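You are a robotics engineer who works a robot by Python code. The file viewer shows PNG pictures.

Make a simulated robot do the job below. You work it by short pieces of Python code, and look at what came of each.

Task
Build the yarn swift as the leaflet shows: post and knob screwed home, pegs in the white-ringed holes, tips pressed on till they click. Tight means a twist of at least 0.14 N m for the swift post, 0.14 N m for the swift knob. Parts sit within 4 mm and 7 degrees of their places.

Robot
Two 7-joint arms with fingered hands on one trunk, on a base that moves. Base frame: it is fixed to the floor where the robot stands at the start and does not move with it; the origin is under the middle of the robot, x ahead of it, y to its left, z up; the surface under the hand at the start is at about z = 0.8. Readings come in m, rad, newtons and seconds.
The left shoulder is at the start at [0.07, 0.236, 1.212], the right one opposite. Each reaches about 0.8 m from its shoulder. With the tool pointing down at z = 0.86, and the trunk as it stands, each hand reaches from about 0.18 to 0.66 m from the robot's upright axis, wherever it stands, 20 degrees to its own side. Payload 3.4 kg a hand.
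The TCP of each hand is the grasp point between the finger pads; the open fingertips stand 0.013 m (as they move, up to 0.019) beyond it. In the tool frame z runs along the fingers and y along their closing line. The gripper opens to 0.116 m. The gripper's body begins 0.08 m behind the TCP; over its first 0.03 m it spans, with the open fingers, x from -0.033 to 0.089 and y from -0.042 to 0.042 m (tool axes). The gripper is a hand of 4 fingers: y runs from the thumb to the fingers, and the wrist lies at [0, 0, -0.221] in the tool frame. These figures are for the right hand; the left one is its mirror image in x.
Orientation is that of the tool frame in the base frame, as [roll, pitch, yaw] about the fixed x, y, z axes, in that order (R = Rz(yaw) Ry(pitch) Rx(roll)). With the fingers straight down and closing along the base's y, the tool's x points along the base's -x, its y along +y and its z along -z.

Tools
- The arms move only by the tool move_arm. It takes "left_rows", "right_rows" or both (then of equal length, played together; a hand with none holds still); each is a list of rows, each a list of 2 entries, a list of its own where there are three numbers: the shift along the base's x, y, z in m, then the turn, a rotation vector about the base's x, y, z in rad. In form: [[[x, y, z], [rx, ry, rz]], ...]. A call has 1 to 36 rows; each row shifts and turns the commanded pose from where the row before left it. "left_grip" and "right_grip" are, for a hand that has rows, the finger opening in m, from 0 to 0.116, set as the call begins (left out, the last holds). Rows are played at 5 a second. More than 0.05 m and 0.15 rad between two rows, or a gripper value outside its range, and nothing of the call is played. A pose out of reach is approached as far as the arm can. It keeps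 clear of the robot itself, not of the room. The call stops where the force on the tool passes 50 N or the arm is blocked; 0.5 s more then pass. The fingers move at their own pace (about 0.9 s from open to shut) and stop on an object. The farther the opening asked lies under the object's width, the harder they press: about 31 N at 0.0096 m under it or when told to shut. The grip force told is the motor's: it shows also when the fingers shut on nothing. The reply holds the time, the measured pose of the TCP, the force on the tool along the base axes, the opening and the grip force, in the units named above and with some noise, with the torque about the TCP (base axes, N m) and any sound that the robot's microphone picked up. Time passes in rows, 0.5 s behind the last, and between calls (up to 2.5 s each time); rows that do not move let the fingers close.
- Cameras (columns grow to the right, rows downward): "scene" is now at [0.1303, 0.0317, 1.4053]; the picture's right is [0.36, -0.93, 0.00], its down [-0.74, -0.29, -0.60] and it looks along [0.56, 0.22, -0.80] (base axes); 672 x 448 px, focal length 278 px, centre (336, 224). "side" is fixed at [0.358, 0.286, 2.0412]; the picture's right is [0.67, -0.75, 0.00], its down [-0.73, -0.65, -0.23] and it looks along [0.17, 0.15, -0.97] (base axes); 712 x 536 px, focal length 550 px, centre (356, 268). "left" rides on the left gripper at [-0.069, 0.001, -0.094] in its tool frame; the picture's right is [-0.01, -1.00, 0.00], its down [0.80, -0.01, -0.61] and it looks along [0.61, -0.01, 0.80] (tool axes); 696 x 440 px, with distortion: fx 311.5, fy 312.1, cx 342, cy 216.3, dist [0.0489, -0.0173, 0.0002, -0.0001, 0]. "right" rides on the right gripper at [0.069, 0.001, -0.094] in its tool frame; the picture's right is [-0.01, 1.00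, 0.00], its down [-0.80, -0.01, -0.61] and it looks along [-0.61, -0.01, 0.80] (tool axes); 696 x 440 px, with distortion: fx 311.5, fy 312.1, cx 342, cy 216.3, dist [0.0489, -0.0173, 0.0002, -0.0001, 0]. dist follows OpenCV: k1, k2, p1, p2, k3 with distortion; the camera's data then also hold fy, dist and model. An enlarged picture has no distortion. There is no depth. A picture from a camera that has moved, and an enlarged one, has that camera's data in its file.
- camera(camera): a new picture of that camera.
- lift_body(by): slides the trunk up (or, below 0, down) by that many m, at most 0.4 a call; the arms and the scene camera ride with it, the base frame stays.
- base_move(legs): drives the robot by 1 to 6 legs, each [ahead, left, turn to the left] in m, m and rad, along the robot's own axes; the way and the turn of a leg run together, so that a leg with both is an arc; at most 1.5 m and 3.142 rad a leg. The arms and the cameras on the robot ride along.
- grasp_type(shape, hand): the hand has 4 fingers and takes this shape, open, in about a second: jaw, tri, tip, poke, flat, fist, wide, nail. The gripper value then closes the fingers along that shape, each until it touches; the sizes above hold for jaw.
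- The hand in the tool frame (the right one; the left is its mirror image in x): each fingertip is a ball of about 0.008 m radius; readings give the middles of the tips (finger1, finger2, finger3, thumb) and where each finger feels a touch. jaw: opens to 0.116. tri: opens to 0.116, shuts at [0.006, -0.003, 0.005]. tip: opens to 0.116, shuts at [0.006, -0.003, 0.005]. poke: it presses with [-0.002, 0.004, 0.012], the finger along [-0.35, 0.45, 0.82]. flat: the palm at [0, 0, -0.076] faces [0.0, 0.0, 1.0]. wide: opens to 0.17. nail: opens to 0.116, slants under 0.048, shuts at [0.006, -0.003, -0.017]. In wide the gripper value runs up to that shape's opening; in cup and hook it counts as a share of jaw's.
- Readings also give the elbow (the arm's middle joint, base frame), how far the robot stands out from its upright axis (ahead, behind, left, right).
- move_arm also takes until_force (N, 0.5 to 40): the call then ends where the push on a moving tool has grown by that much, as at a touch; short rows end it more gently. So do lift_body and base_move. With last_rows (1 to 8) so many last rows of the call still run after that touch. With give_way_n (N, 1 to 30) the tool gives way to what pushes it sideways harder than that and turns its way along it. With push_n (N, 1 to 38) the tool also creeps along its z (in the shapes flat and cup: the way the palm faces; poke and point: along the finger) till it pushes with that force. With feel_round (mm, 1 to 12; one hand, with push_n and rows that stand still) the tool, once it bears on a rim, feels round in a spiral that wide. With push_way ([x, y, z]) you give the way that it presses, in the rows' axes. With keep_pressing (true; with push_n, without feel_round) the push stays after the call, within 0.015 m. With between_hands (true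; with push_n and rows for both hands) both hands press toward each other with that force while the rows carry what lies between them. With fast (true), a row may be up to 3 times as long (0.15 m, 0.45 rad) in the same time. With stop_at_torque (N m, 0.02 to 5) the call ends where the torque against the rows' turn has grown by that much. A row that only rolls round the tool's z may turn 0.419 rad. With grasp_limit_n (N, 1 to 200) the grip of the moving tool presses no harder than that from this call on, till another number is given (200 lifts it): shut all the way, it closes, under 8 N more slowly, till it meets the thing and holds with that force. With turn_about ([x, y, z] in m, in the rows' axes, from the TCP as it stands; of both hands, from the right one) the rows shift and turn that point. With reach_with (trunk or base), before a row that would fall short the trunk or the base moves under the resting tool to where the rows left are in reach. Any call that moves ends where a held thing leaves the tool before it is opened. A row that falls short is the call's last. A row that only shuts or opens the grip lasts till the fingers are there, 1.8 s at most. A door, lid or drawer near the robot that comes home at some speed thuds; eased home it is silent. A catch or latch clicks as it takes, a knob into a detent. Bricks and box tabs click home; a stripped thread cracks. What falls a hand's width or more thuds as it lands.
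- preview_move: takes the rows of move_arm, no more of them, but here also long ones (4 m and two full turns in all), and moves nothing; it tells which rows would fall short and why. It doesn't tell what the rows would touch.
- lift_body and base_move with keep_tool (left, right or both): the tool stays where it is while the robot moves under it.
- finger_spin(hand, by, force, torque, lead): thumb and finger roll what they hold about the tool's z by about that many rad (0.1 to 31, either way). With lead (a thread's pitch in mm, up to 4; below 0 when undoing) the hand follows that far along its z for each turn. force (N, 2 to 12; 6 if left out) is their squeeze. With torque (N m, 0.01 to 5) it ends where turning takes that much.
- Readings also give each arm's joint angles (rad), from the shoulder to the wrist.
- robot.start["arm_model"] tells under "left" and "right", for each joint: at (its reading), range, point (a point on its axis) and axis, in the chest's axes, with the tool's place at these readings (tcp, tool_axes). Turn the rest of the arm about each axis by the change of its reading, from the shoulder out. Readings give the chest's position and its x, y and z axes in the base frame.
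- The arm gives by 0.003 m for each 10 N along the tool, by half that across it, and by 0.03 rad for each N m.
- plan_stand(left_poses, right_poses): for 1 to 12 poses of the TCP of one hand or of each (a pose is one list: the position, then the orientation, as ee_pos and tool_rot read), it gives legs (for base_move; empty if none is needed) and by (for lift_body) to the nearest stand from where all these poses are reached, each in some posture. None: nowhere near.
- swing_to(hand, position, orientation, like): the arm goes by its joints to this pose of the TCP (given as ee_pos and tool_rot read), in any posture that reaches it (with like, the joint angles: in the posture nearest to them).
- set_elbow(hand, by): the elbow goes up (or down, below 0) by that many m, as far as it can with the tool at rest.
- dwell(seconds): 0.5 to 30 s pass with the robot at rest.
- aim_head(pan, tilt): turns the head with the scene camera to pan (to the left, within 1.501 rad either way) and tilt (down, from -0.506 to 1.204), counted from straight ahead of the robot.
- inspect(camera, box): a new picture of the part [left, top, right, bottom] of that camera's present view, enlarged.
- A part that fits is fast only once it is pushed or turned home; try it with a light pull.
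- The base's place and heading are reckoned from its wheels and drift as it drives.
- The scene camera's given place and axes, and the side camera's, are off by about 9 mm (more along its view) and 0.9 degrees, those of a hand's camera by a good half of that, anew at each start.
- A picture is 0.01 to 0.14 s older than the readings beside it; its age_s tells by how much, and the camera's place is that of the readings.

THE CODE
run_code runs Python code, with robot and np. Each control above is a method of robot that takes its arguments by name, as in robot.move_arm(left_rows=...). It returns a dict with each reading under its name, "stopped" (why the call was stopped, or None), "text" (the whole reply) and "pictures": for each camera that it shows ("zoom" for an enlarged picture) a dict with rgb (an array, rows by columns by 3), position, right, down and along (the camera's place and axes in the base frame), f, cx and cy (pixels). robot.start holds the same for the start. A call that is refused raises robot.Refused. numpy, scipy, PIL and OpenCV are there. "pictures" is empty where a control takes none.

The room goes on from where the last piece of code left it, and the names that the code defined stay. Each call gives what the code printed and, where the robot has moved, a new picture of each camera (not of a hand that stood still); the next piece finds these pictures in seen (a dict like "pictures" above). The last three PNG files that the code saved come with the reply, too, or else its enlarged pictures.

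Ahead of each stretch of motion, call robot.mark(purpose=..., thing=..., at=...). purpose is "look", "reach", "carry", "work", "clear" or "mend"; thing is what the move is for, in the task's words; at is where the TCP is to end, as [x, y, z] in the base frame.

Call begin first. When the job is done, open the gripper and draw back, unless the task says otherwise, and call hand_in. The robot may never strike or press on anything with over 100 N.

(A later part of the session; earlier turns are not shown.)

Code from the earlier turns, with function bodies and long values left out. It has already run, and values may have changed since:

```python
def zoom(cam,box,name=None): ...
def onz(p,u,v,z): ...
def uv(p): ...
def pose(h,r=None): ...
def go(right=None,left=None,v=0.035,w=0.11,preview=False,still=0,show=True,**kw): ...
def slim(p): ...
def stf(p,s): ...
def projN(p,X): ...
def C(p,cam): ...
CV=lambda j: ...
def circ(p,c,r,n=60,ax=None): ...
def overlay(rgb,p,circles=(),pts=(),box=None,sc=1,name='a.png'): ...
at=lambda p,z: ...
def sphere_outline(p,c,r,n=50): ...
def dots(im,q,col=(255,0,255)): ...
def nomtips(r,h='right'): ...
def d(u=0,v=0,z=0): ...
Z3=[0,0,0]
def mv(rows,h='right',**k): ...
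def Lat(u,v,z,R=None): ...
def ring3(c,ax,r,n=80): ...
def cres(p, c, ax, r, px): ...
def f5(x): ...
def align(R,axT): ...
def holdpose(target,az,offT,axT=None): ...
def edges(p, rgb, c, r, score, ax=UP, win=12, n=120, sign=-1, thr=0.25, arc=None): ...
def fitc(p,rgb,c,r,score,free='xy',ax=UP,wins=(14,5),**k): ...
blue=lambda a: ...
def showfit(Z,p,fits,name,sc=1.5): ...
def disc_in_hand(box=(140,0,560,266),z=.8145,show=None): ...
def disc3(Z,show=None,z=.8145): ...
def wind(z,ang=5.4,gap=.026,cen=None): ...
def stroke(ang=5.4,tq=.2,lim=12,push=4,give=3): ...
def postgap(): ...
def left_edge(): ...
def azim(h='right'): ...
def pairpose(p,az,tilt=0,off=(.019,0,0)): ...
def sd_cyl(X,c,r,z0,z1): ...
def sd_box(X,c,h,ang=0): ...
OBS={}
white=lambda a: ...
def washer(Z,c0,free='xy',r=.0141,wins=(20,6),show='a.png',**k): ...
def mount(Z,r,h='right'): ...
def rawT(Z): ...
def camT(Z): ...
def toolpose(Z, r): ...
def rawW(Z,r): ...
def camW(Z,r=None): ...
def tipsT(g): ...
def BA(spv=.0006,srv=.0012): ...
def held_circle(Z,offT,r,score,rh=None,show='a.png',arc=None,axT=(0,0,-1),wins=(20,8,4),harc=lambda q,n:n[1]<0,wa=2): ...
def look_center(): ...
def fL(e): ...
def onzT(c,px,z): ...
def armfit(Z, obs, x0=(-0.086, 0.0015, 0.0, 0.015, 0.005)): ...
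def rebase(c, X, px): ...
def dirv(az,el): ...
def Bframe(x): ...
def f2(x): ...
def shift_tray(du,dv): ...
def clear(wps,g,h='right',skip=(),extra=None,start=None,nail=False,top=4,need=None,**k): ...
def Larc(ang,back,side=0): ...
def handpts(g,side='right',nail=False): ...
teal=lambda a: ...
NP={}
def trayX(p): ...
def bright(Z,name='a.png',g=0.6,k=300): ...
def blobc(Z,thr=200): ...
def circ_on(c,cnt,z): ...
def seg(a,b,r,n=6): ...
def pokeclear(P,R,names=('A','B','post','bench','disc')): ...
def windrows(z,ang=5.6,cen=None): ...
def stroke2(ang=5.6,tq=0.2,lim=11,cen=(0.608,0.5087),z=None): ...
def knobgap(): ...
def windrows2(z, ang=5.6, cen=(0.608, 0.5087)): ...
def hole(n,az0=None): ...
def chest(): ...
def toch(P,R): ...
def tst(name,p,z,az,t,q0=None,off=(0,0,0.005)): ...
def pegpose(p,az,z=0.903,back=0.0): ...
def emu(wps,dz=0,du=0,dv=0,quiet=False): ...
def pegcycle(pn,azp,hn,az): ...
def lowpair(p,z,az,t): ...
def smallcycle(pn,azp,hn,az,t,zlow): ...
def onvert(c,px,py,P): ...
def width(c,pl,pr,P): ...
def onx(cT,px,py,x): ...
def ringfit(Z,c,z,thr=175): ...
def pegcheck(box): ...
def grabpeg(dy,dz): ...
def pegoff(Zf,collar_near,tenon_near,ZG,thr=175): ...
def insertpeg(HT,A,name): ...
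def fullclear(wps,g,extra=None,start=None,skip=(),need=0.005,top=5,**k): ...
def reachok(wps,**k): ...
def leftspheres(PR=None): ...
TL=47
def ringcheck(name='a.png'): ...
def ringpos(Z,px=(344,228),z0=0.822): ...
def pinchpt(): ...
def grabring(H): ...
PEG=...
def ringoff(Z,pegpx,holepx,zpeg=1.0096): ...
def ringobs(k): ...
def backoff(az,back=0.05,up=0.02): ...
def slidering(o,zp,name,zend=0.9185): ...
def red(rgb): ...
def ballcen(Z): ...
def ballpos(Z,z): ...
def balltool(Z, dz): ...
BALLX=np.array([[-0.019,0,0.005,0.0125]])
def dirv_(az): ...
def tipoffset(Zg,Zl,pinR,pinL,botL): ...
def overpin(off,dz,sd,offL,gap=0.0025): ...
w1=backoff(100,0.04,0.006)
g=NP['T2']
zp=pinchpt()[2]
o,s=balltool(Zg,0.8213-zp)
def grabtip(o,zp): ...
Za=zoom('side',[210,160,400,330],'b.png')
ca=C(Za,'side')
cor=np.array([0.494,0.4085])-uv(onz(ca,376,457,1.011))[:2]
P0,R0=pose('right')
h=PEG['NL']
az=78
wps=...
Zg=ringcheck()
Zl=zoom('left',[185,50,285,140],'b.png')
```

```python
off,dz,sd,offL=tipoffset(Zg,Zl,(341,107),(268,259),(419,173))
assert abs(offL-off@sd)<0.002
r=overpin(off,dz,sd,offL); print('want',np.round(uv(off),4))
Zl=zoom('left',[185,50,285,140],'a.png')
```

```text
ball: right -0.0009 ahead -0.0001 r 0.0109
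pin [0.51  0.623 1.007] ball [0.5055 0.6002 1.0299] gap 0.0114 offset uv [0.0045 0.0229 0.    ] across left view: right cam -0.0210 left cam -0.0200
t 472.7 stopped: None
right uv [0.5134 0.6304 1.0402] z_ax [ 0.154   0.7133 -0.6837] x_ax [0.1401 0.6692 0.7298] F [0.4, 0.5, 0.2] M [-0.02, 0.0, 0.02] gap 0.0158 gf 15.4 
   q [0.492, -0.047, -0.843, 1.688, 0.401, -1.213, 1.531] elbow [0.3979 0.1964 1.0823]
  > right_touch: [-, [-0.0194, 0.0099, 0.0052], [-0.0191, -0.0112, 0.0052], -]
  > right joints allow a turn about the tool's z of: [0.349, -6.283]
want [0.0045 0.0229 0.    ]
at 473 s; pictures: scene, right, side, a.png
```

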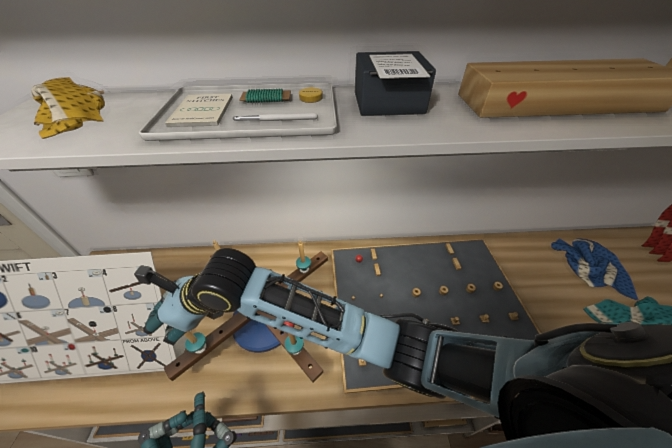

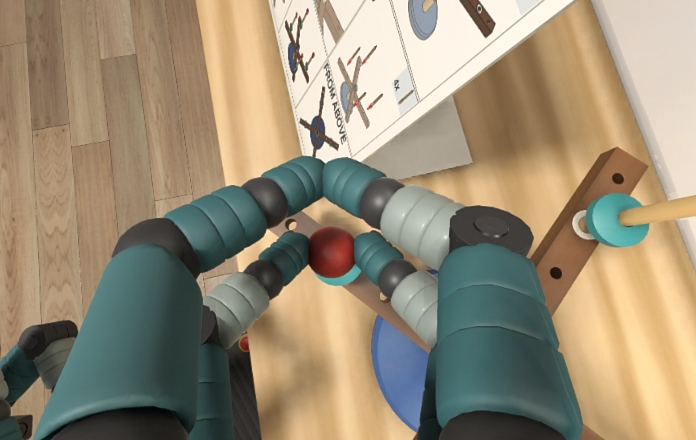

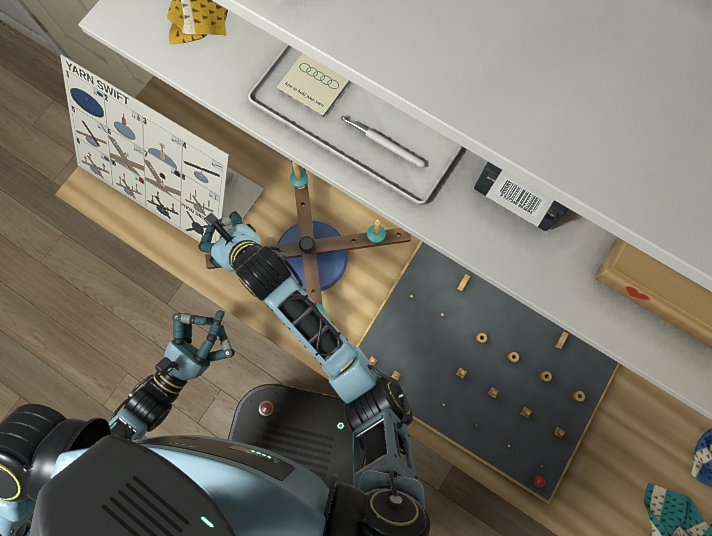

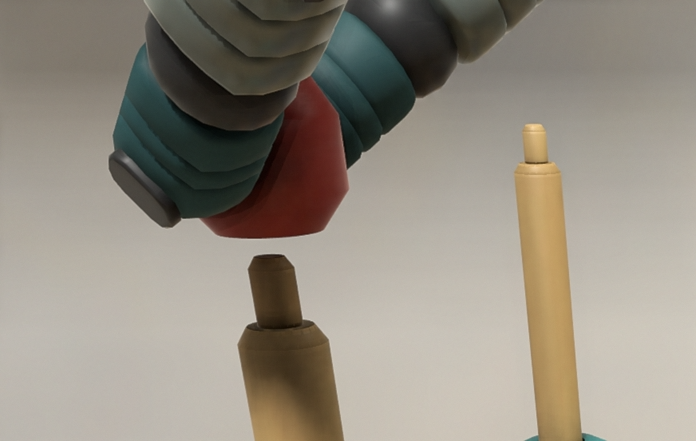

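```python
robot.mark(purpose='work',thing='second red tip',at=at(pose('right')[0],1.012).tolist())
r=mv([[d(-0.0003,0.0005,-0.001),Z3]]+[[[0,0,-0.003],Z3]]*4,until_force=3)
print(np.round(uv(pinchpt()),4))
Zl=zoom('left',[185,65,285,155],'a.png')
```

```text
t 474.2 stopped: None
right uv [0.5142 0.6302 1.026 ] z_ax [ 0.154   0.7133 -0.6837] x_ax [0.1401 0.6692 0.7298] F [-0.6, -0.6, -0.1] M [0.03, -0.01, -0.03] gap 0.0158 gf 15.8 
   q [0.475, -0.04, -0.85, 1.669, 0.394, -1.178, 1.52] elbow [0.3966 0.1945 1.0786]
  > right_touch: [-, [-0.0193, 0.0096, 0.0054], [-0.0186, -0.0119, 0.0051], -]
  > right joints allow a turn about the tool's z of: [0.349, -6.283]
[0.5122 0.6207 1.0091]
at 474 s; pictures: scene, right, side, a.png
```

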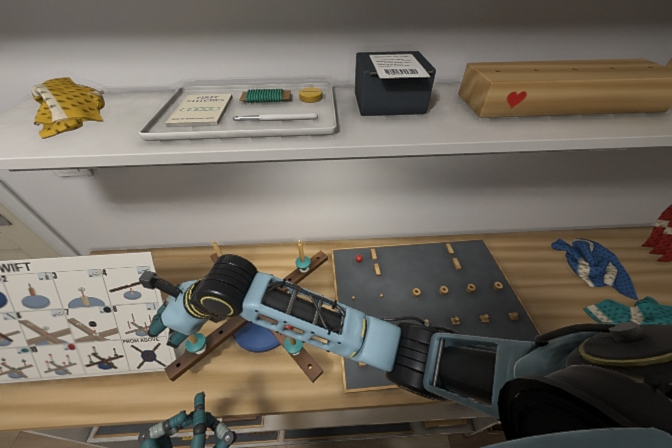

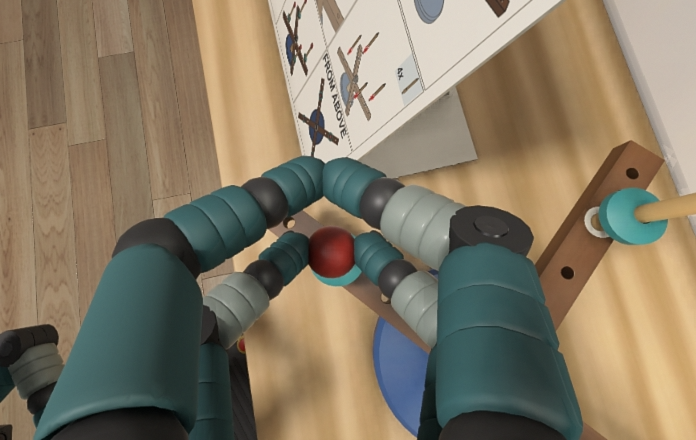

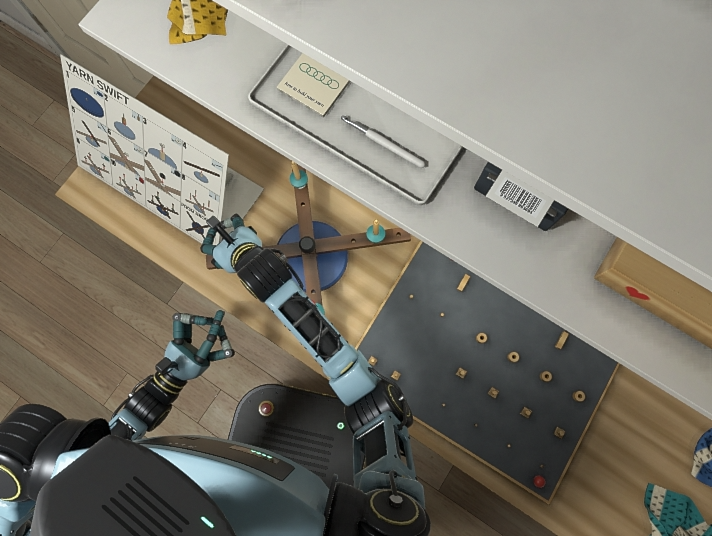

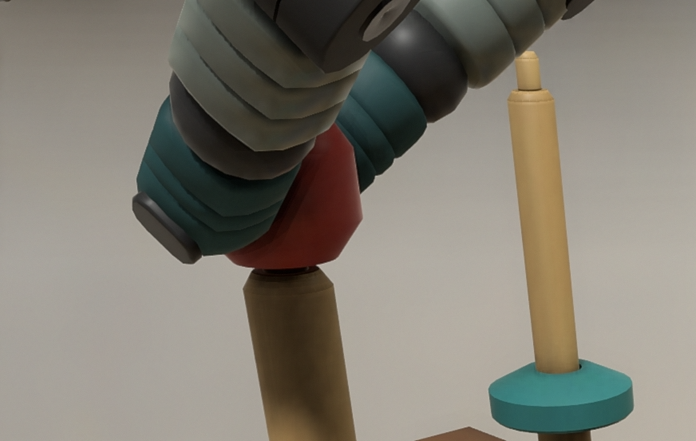

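```python
def heard(r): return [l for l in r['text'].split('\n') if 'heard' in l.lower()]
r=mv([[[0,0,-0.003],Z3]]*6,until_force=11)
print(np.round(uv(pinchpt()),4),heard(r))
Zl=zoom('left',[185,80,285,170],'a.png')
```

```text
t 475.8 stopped: None
right uv [0.5109 0.6312 1.0115] z_ax [ 0.1567  0.7149 -0.6815] x_ax [0.139  0.6672 0.7318] F [-0.6, 0.2, 7.7] M [-0.05, 0.05, -0.04] gap 0.016 gf 15.4 
   q [0.466, -0.028, -0.869, 1.637, 0.396, -1.126, 1.518] elbow [0.3977 0.1914 1.0748]
  > right_touch: [-, [-0.0191, 0.0098, 0.0031], [-0.0191, -0.0123, 0.0056], -]
  > right joints allow a turn about the tool's z of: [0.349, -6.283]
  > heard: snap
[0.5089 0.6217 0.9945] ['heard: snap']
at 476 s; pictures: scene, right, side, a.png
```

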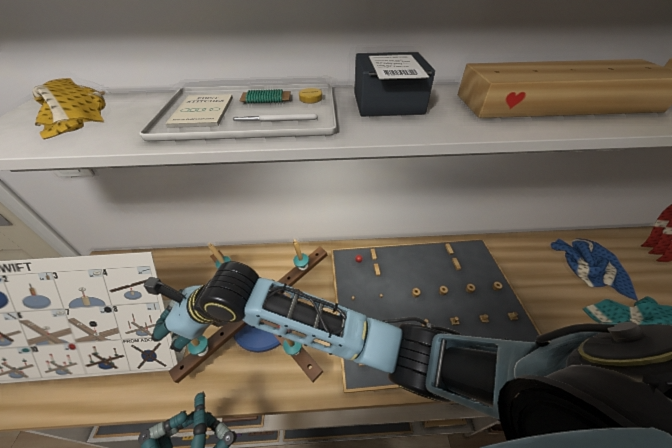

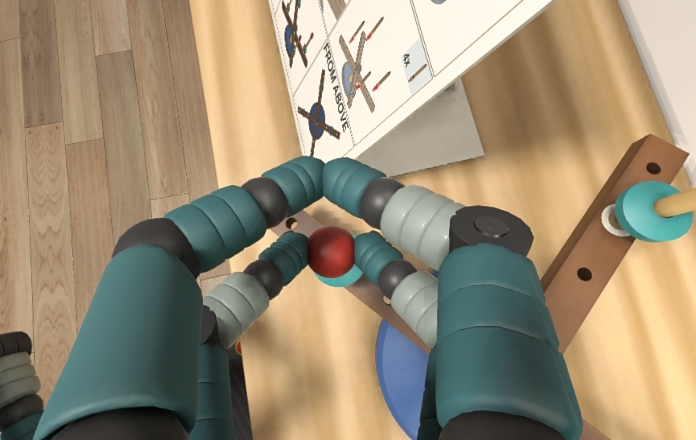

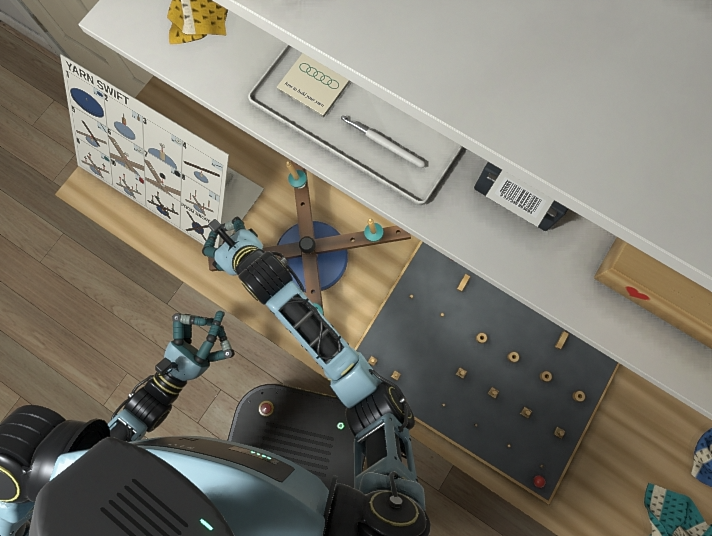

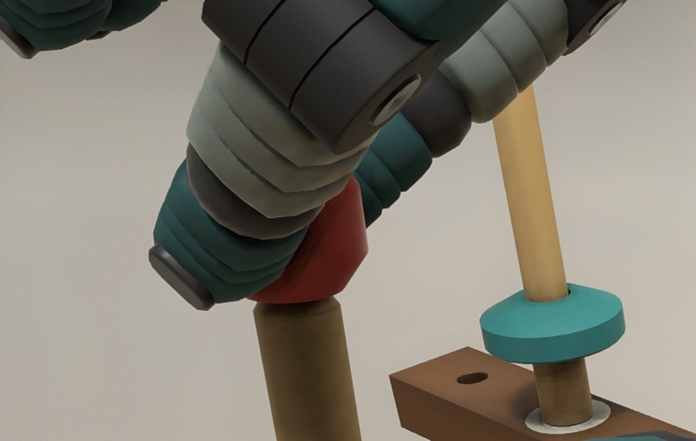

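```python
def pulltest(total=0.024):
    f=np.array([4,6,6,5,3])/24*total
    r=mv([[[0,0,float(x)],Z3] for x in f]); print(np.round(uv(pinchpt()),4),heard(r)); return r
r=pulltest()
Zl=zoom('left',[185,65,285,155],'a.png')
Zl2=zoom('left',[200,215,300,290],'b.png')
```

```text
t 477.4 stopped: None
right uv [0.513  0.6304 1.0311] z_ax [ 0.1539  0.7141 -0.6829] x_ax [0.1406 0.6683 0.7305] F [0.2, -1.2, 0.5] M [0.02, 0.04, -0.04] gap 0.0153 gf 14.9 
   q [0.489, -0.038, -0.855, 1.672, 0.4, -1.187, 1.532] elbow [0.397  0.1985 1.0805]
  > right_touch: [-, [-0.0188, 0.0104, 0.0044], [-0.0181, -0.0118, 0.0049], -]
  > right joints allow a turn about the tool's z of: [0.349, -6.283]
[0.511  0.621  1.0141] []
at 477 s; pictures: scene, right, side, a.png, b.png
```

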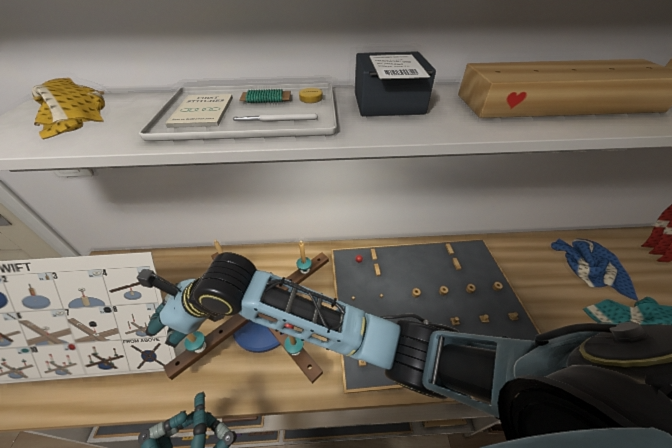

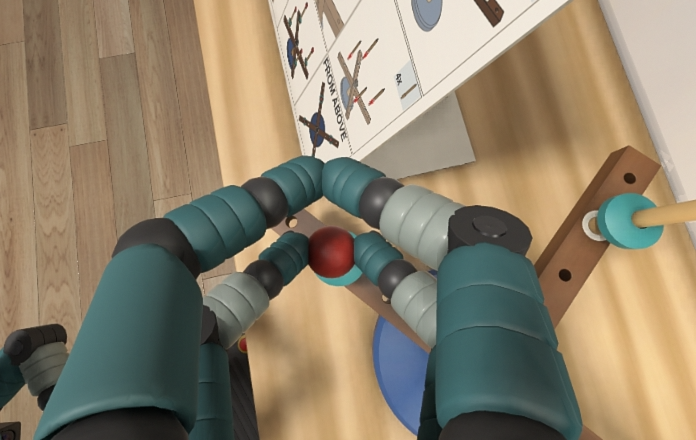

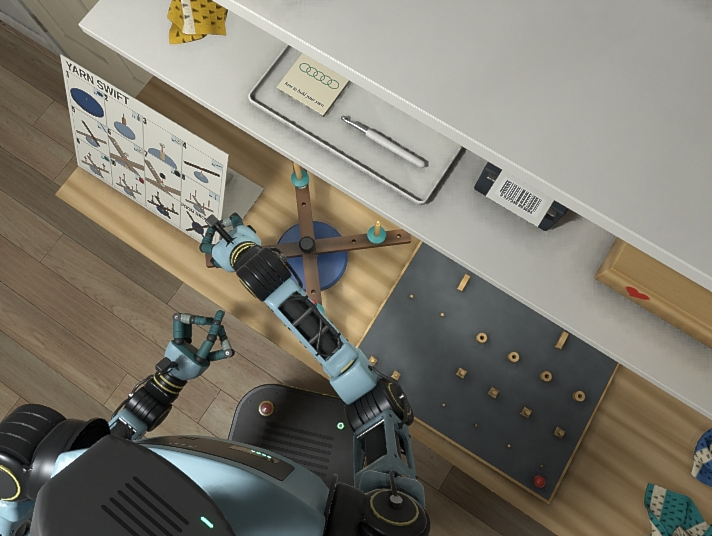

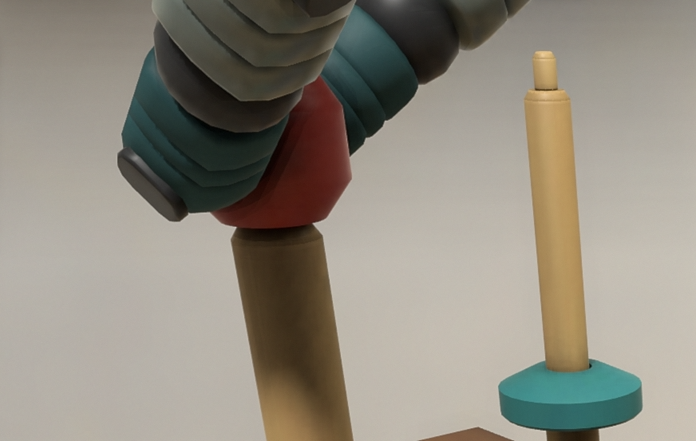

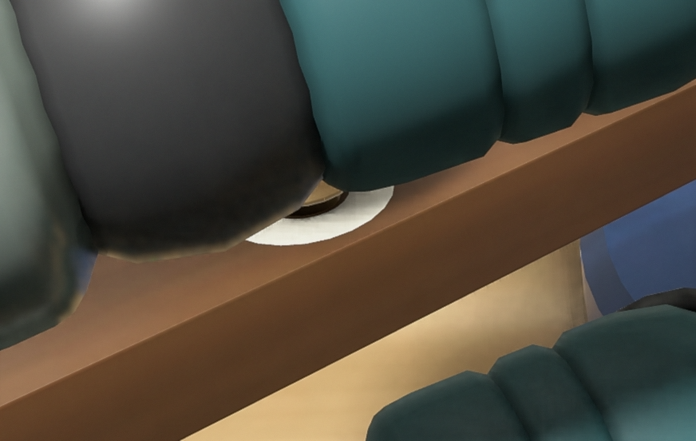

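```python
r=mv([[[0,0,-0.004],Z3]])
w1=backoff(78,0.04,0.015)
robot.mark(purpose='clear',thing='second red tip',at=w1[0].tolist())
r=mv([[Z3,Z3]],right_grip=0.04)
OBS['tNL']=('c',(0.511,0.621),0.011,0.997,1.02)
g=NP['T1']
wps=[w1,lowpair((0.585,0.48),1.025,62,TL),lowpair((0.64,0.33),0.975,40,TL),lowpair((0.76,0.235),0.885,18,TL),lowpair(g,0.85,15,TL),lowpair(g,0.8225,15,TL)]
fullclear(wps,0.04,need=0.004,top=9)
assert reachok(wps)
robot.mark(purpose='reach',thing='third red tip',at=wps[-1][0].tolist())
r=go(right=wps)
Zg=ringcheck(); zp=pinchpt()[2]; o,s=balltool(Zg,0.8213-zp); print(zp)
Za=zoom('side',[210,160,400,330],'b.png')
```

```text
t 478.3 stopped: None
right uv [0.5139 0.6303 1.0279] z_ax [ 0.1569  0.7134 -0.6829] x_ax [0.1406 0.6683 0.7305] F [0.4, -0.2, 0.0] M [-0.02, -0.01, 0.0] gap 0.0152 gf 14.6 
   q [0.483, -0.038, -0.859, 1.667, 0.398, -1.176, 1.529] elbow [0.397  0.1961 1.0788]
  > right_touch: [-, [-0.0188, 0.0095, 0.0037], [-0.0177, -0.0112, 0.0052], -]
  > right joints allow a turn about the tool's z of: [0.349, -6.283]
t 479.4 stopped: None
right uv [0.514  0.6303 1.0279] z_ax [ 0.1569  0.7134 -0.6829] x_ax [0.1406 0.6683 0.7305] F [-1.0, -0.5, 0.6] M [-0.02, -0.03, 0.01] gap 0.0399 gf 0.2 
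   q [0.483, -0.038, -0.857, 1.667, 0.398, -1.176, 1.529] elbow [0.397  0.1961 1.0788]
  > left_mean force: [-0.06, 0.05, -0.05]
  > right_mean force: [-0.04, 0.12, -0.04]
  > right joints allow a turn about the tool's z of: [0.349, -6.283]
20 rows; reach 0.320-0.493 [('tray', 7, 'tip', 20), ('tNL', 9, 'tip', 1), ('T1', 9, 'tip', 20), ('bar1', 10, 'finger', 20), ('pNL', 14, 'tip', 1), ('bench', 14, 'tip', 20), ('bar0', 17, 'finger', 20), ('tNR', 37, 'knuckle', 9), ('pFR', 41, 'tip', 10)]
every row is in reach
t 484.9 stopped: None
right uv [0.7939 0.2339 0.8401] z_ax [ 0.7026  0.1922 -0.6851] x_ax [0.6615 0.1784 0.7284] F [-0.6, 0.2, 0.4] M [0.02, -0.04, -0.03] gap 0.0398 gf 0.0 
   q [0.166, 0.319, -0.206, 1.328, 0.099, -0.648, 1.913] elbow [0.368  0.0672 1.0568]
  > right joints allow a turn about the tool's z of: [1.571, -6.283]
ball: right 0.0010 ahead 0.0015 r 0.0112
0.8231770679421656
at 485 s; pictures: scene, right, side, a.png, b.png
```

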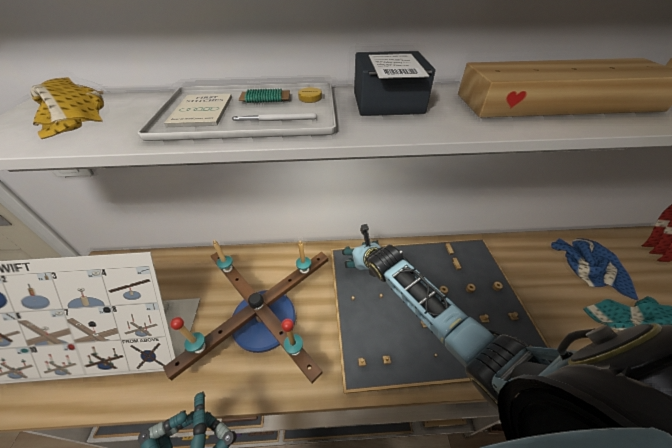

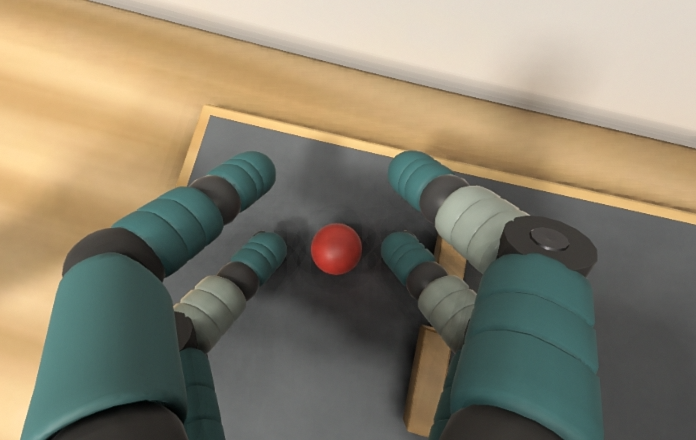

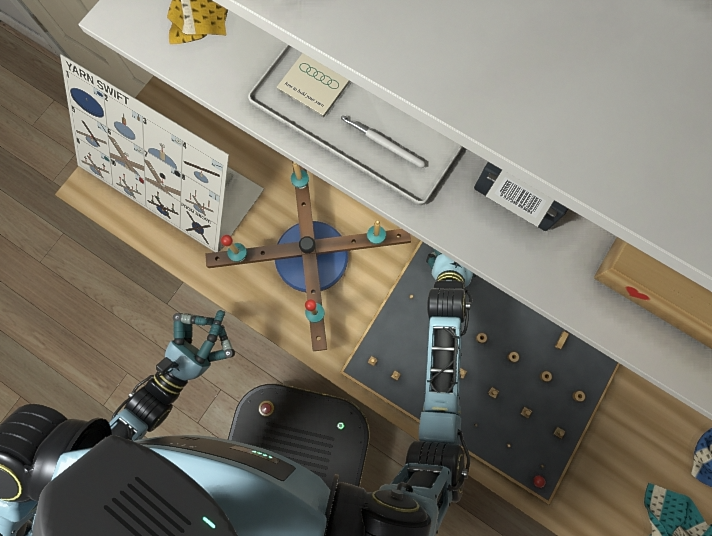

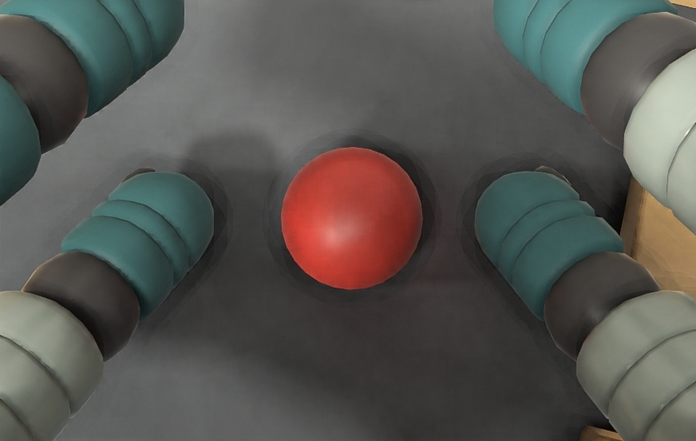

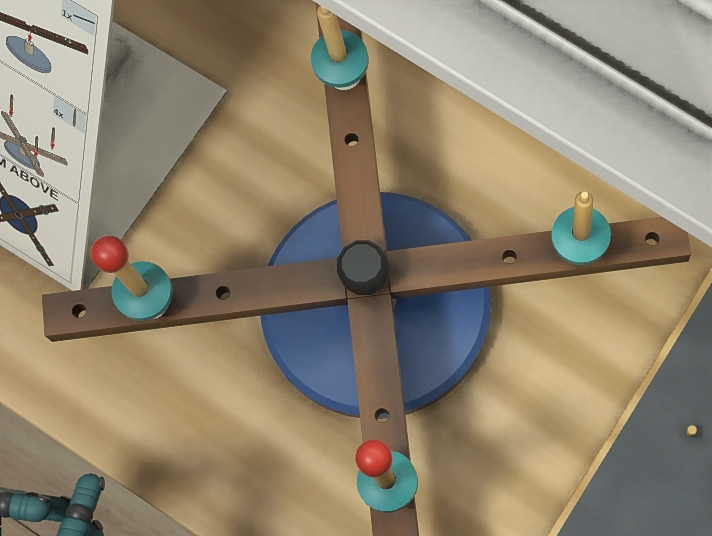

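```python
r=grabtip(o,zp)
ca=C(Za,'side')
for k_,p_ in (('FR',(584,194)),('FL',(322,10))):
    PEG[k_]=uv(onz(ca,*p_,1.007))[:2]+np.array([0,0.0008]); OBS['p'+k_]=('c',tuple(PEG[k_]),0.006,0.88,1.01); ringobs(k_); print(PEG[k_])
OBS.pop('T1',None)
P0,R0=pose('right'); h=PEG['FL']; az=55
wps=[(at(P0,P0[2]+0.03),R0),lowpair((0.695,0.275),0.95,28,TL),lowpair((0.64,0.42),1.025,45,TL),lowpair(h-0.021*dirv_(az),1.031,az,TL)]
fullclear(wps[1:],0.012,BALLX,start=wps[0],top=7)
fullclear([lowpair(h,1.025,az,TL),lowpair(h,0.99,az,TL)],0.04,start=wps[-1])
assert reachok(wps+[lowpair(h,1.025,az,TL),lowpair(h,0.99,az,TL)])
robot.mark(purpose='carry',thing='third red tip',at=lowpair(h,1.012,az,TL)[0].tolist())
r=go(right=wps)
Zg=ringcheck()
Zl=zoom('left',[250,55,330,115],'b.png')
```

```text
t 485.8 stopped: None
right uv [0.7944 0.2332 0.8358] z_ax [ 0.7026  0.1922 -0.6851] x_ax [0.6615 0.1784 0.7284] F [-0.2, -0.3, 0.2] M [-0.01, -0.03, -0.01] gap 0.0292 gf 0.1 
   q [0.171, 0.318, -0.208, 1.309, 0.099, -0.635, 1.909] elbow [0.367  0.0667 1.0597]
  > right joints allow a turn about the tool's z of: [1.745, -6.283]
t 488.1 stopped: None
right uv [0.7945 0.2333 0.8358] z_ax [ 0.7043  0.1937 -0.6829] x_ax [0.6594 0.1778 0.7305] F [0.6, -0.3, -0.5] M [-0.01, -0.02, -0.01] gap 0.0145 gf 11.5 
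   q [0.171, 0.318, -0.208, 1.309, 0.099, -0.635, 1.909] elbow [0.367  0.0667 1.0597]
  > left_mean force: [0.16, 0.01, -0.06]
  > right_mean force: [-0.08, -0.06, 0.32]
  > right_touch: [-, [-0.0192, 0.0104, 0.0054], [-0.0191, -0.01, 0.0051], -]
  > right joints allow a turn about the tool's z of: [1.745, -6.283]
ball: right 0.0002 ahead 0.0011 r 0.0112
[0.7852 0.2308 0.8188]
[0.705  0.3953]
[0.7189 0.605 ]
17 rows; reach 0.326-0.505 [('pFL', 13, 'held', 17), ('lamp', 32, 'housing', 17), ('tray', 32, 'held', 1), ('shelf', 34, 'housing', 17), ('pFR', 36, 'tip', 9), ('bench', 39, 'held', 1), ('bar1', 41, 'finger', 1)]
4 rows; reach 0.510-0.536 [('pFL', 14, 'tip', 3), ('lamp', 29, 'housing', 1), ('shelf', 34, 'housing', 1), ('leaf13', 47, 'finger', 2), ('leaf12', 48, 'finger', 2)]
every row is in reach
t 493.1 stopped: None
right uv [0.7123 0.5947 1.0488] z_ax [ 0.4226  0.6    -0.6793] x_ax [0.3916 0.5551 0.7339] F [0.1, 0.8, 0.3] M [0.0, 0.01, 0.0] gap 0.0144 gf 10.1 
   q [0.733, -0.07, -0.604, 1.265, 0.337, -1.08, 1.607] elbow [0.4479 0.2163 1.125 ]
  > right_touch: [-, [-0.0187, 0.0122, 0.0056], [-0.019, -0.01, 0.0047], -]
  > right joints allow a turn about the tool's z of: [0.873, -6.109]
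at 493 s; pictures: scene, right, side, a.png, b.png
```

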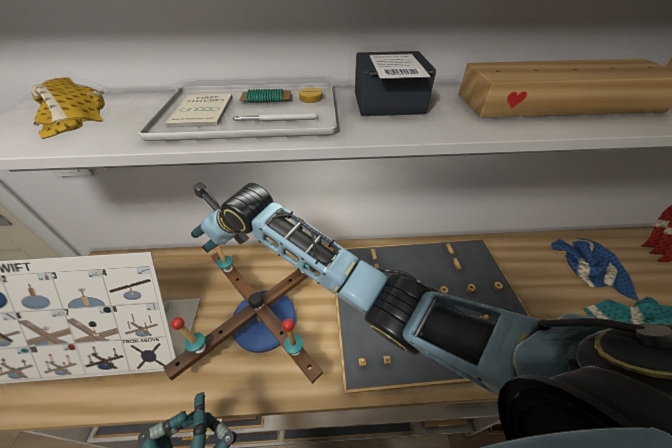

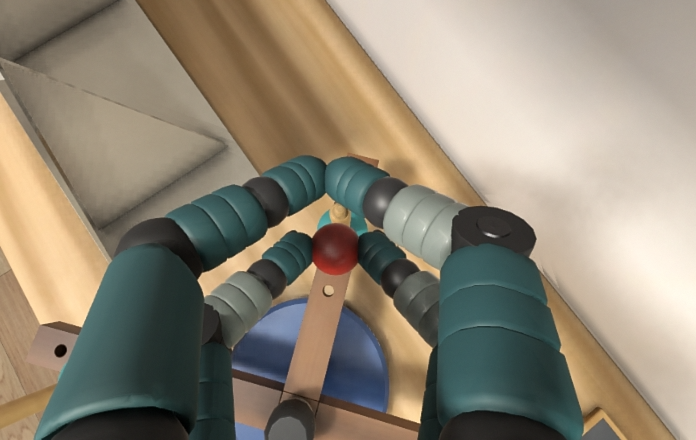

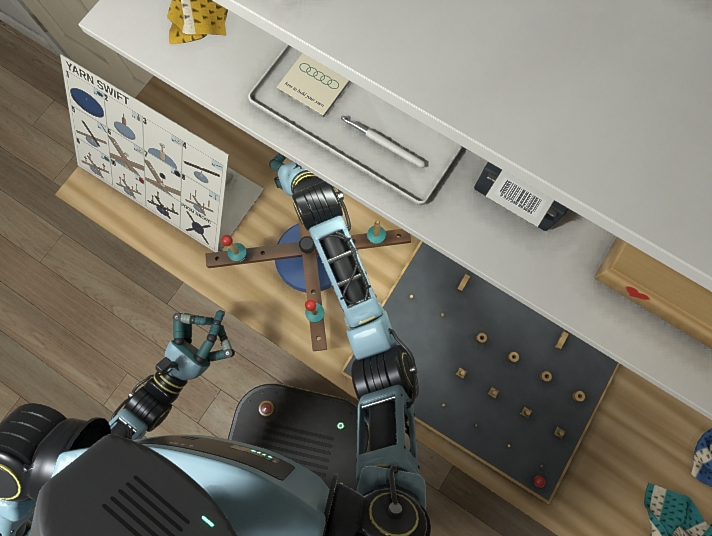

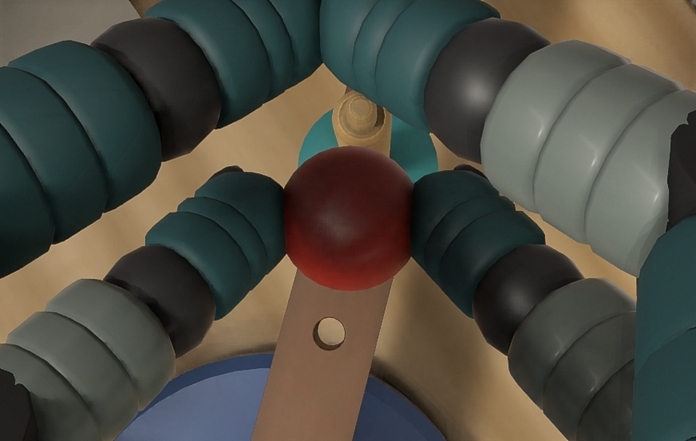

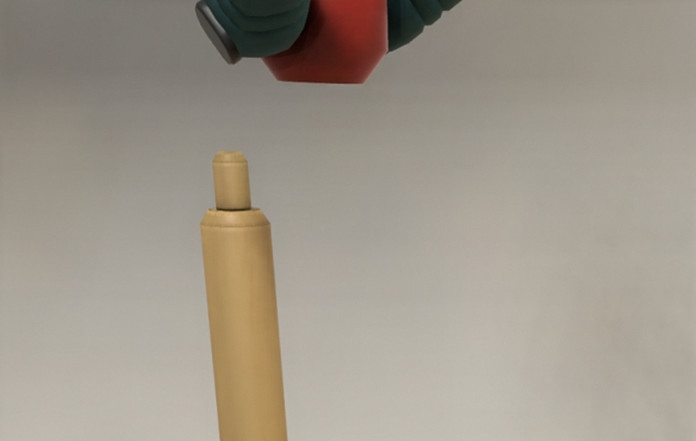

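```python
off,dz,sd,offL=tipoffset(Zg,Zl,(361,104),(229,153),(320,80))
assert abs(offL-off@sd)<0.002
Pb=pose('right')[0]
r=overpin(off,dz,sd,offL); print('want',np.round(uv(off),4),'did',np.round(uv(pose('right')[0]-Pb),4))
Zl=zoom('left',[250,55,330,115],'a.png')
```

```text
ball: right 0.0007 ahead 0.0011 r 0.0109
pin [0.7227 0.6055 1.008 ] ball [0.7085 0.5874 1.0317] gap 0.0122 offset uv [0.0142 0.0181 0.    ] across left view: right cam -0.0166 left cam -0.0155
t 494.6 stopped: None
right uv [0.7274 0.6129 1.0381] z_ax [ 0.4206  0.5989 -0.6815] x_ax [0.3928 0.5569 0.7318] F [-0.1, 0.4, 0.4] M [-0.01, 0.01, 0.03] gap 0.0144 gf 10.5 
   q [0.805, -0.131, -0.597, 1.077, 0.347, -0.993, 1.574] elbow [0.4511 0.2361 1.1391]
  > right_touch: [-, [-0.0188, 0.0118, 0.0054], [-0.0194, -0.0103, 0.0053], -]
  > right joints allow a turn about the tool's z of: [0.873, -5.411]
want [0.0142 0.0181 0.    ] did [ 0.0152  0.0182 -0.0107]
at 495 s; pictures: scene, right, side, a.png
```

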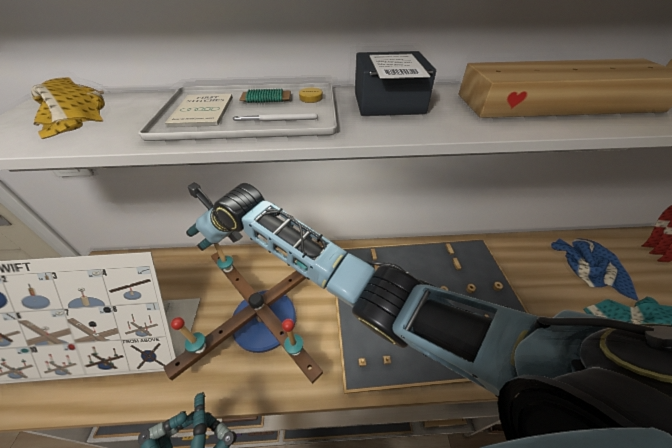

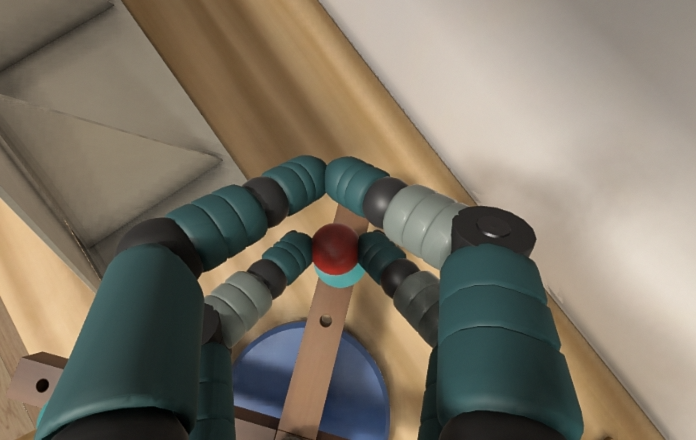

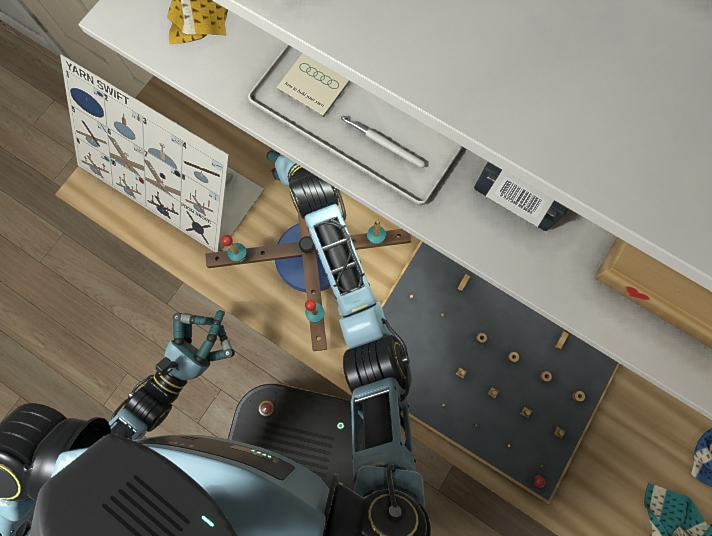

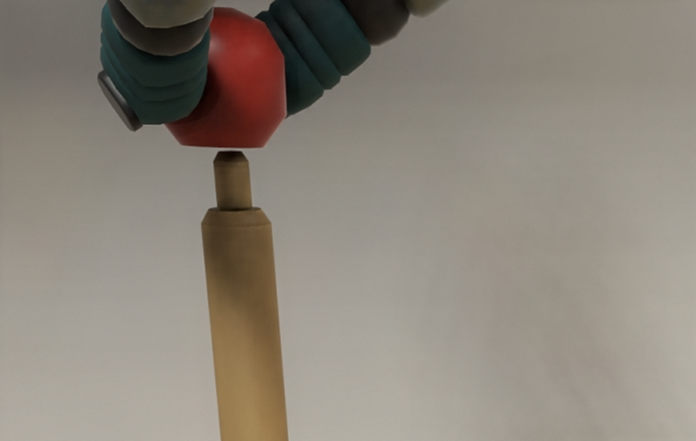

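```python
robot.mark(purpose='work',thing='third red tip',at=at(pose('right')[0],1.012).tolist())
r=mv([[d(-0.0009,-0.0011,0),Z3],[[0,0,-0.002],Z3]]+[[[0,0,-0.003],Z3]]*3,until_force=3)
print(np.round(uv(pinchpt()),4))
Zl=zoom('left',[250,60,330,120],'a.png')
```

```text
t 496.2 stopped: None
right uv [0.7249 0.6117 1.0263] z_ax [ 0.4206  0.5989 -0.6815] x_ax [0.3928 0.5569 0.7318] F [-0.2, 0.9, 0.0] M [0.02, 0.01, 0.02] gap 0.0144 gf 10.7 
   q [0.785, -0.129, -0.6, 1.072, 0.34, -0.969, 1.571] elbow [0.4498 0.2366 1.1373]
  > right_touch: [-, [-0.0191, 0.0117, 0.0058], [-0.0194, -0.01, 0.0048], -]
  > right joints allow a turn about the tool's z of: [0.873, -5.585]
[0.7193 0.6038 1.0093]
at 496 s; pictures: scene, right, side, a.png
```

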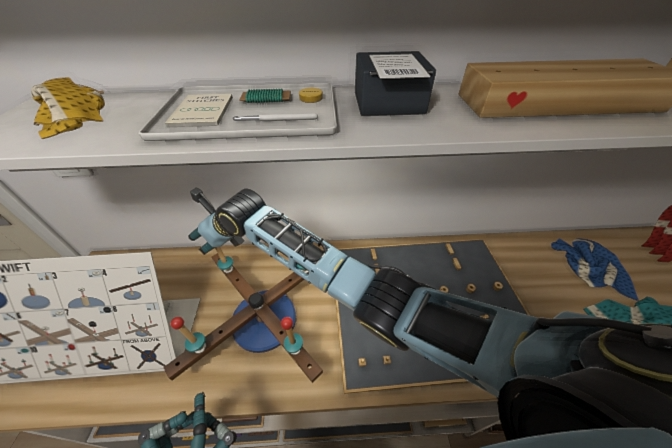

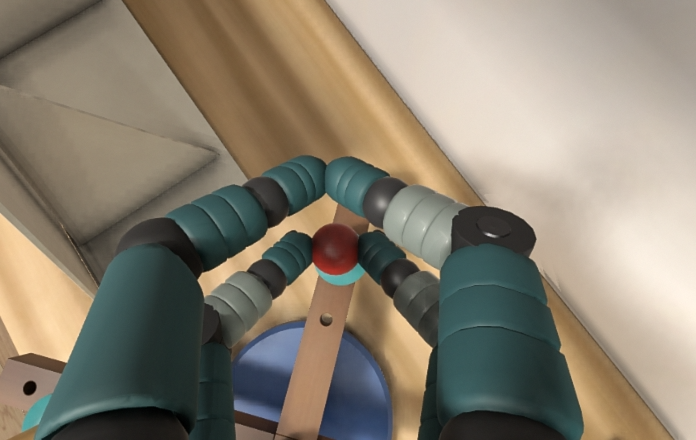

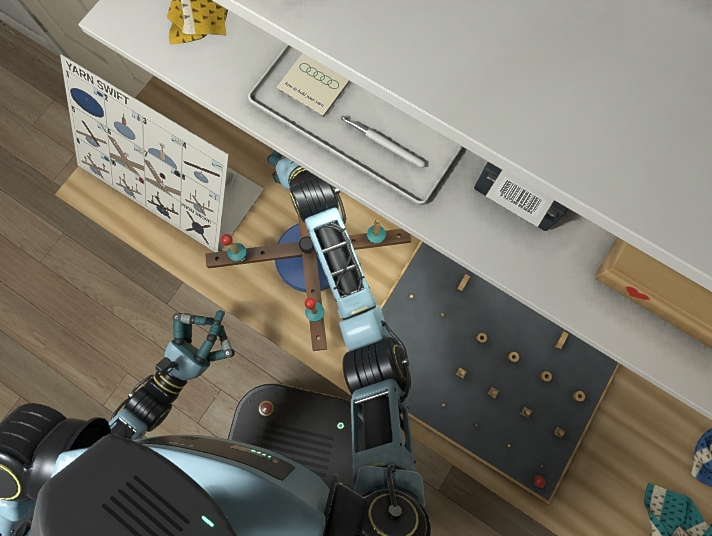

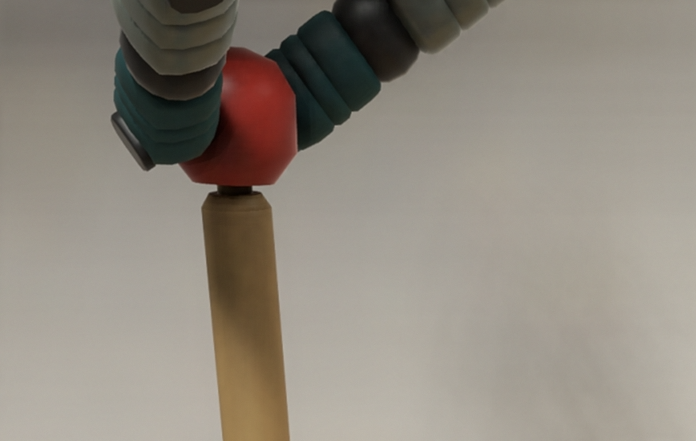

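```python
r=mv([[[0,0,-0.0031],Z3]]*6,until_force=11)
print(np.round(uv(pinchpt()),4),heard(r))
Zl=zoom('left',[250,70,330,130],'a.png')
if heard(r):
    r=pulltest(0.0245)
    Zl=zoom('left',[250,60,330,120],'b.png'); Zl2=zoom('left',[255,135,335,190],'c.png')
```

```text
t 498.0 stopped: None
right uv [0.7272 0.612  1.0123] z_ax [ 0.4229  0.6006 -0.6786] x_ax [0.3895 0.5556 0.7345] F [0.5, 0.5, 8.2] M [-0.1, 0.01, 0.06] gap 0.0142 gf 10.3 
   q [0.785, -0.12, -0.628, 1.03, 0.356, -0.918, 1.576] elbow [0.4501 0.2353 1.1354]
  > right_touch: [-, [-0.0181, 0.0118, 0.0051], [-0.0191, -0.0094, 0.0046], -]
  > right joints allow a turn about the tool's z of: [0.873, -5.76]
  > heard: snap
[0.7217 0.6041 0.9953] ['heard: snap']
t 499.8 stopped: None
right uv [0.725  0.6116 1.032 ] z_ax [ 0.4216  0.599  -0.6808] x_ax [0.393  0.5559 0.7325] F [-0.9, -0.6, 0.7] M [0.0, -0.01, -0.01] gap 0.0141 gf 10.1 
   q [0.798, -0.115, -0.618, 1.086, 0.354, -0.983, 1.587] elbow [0.4536 0.236  1.1381]
  > right_touch: [-, [-0.0193, 0.0118, 0.0049], [-0.019, -0.0098, 0.0045], -]
  > right joints allow a turn about the tool's z of: [0.873, -5.585]
[0.7194 0.6037 1.015 ] []
at 500 s; pictures: scene, right, side, a.png, b.png, c.png
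```

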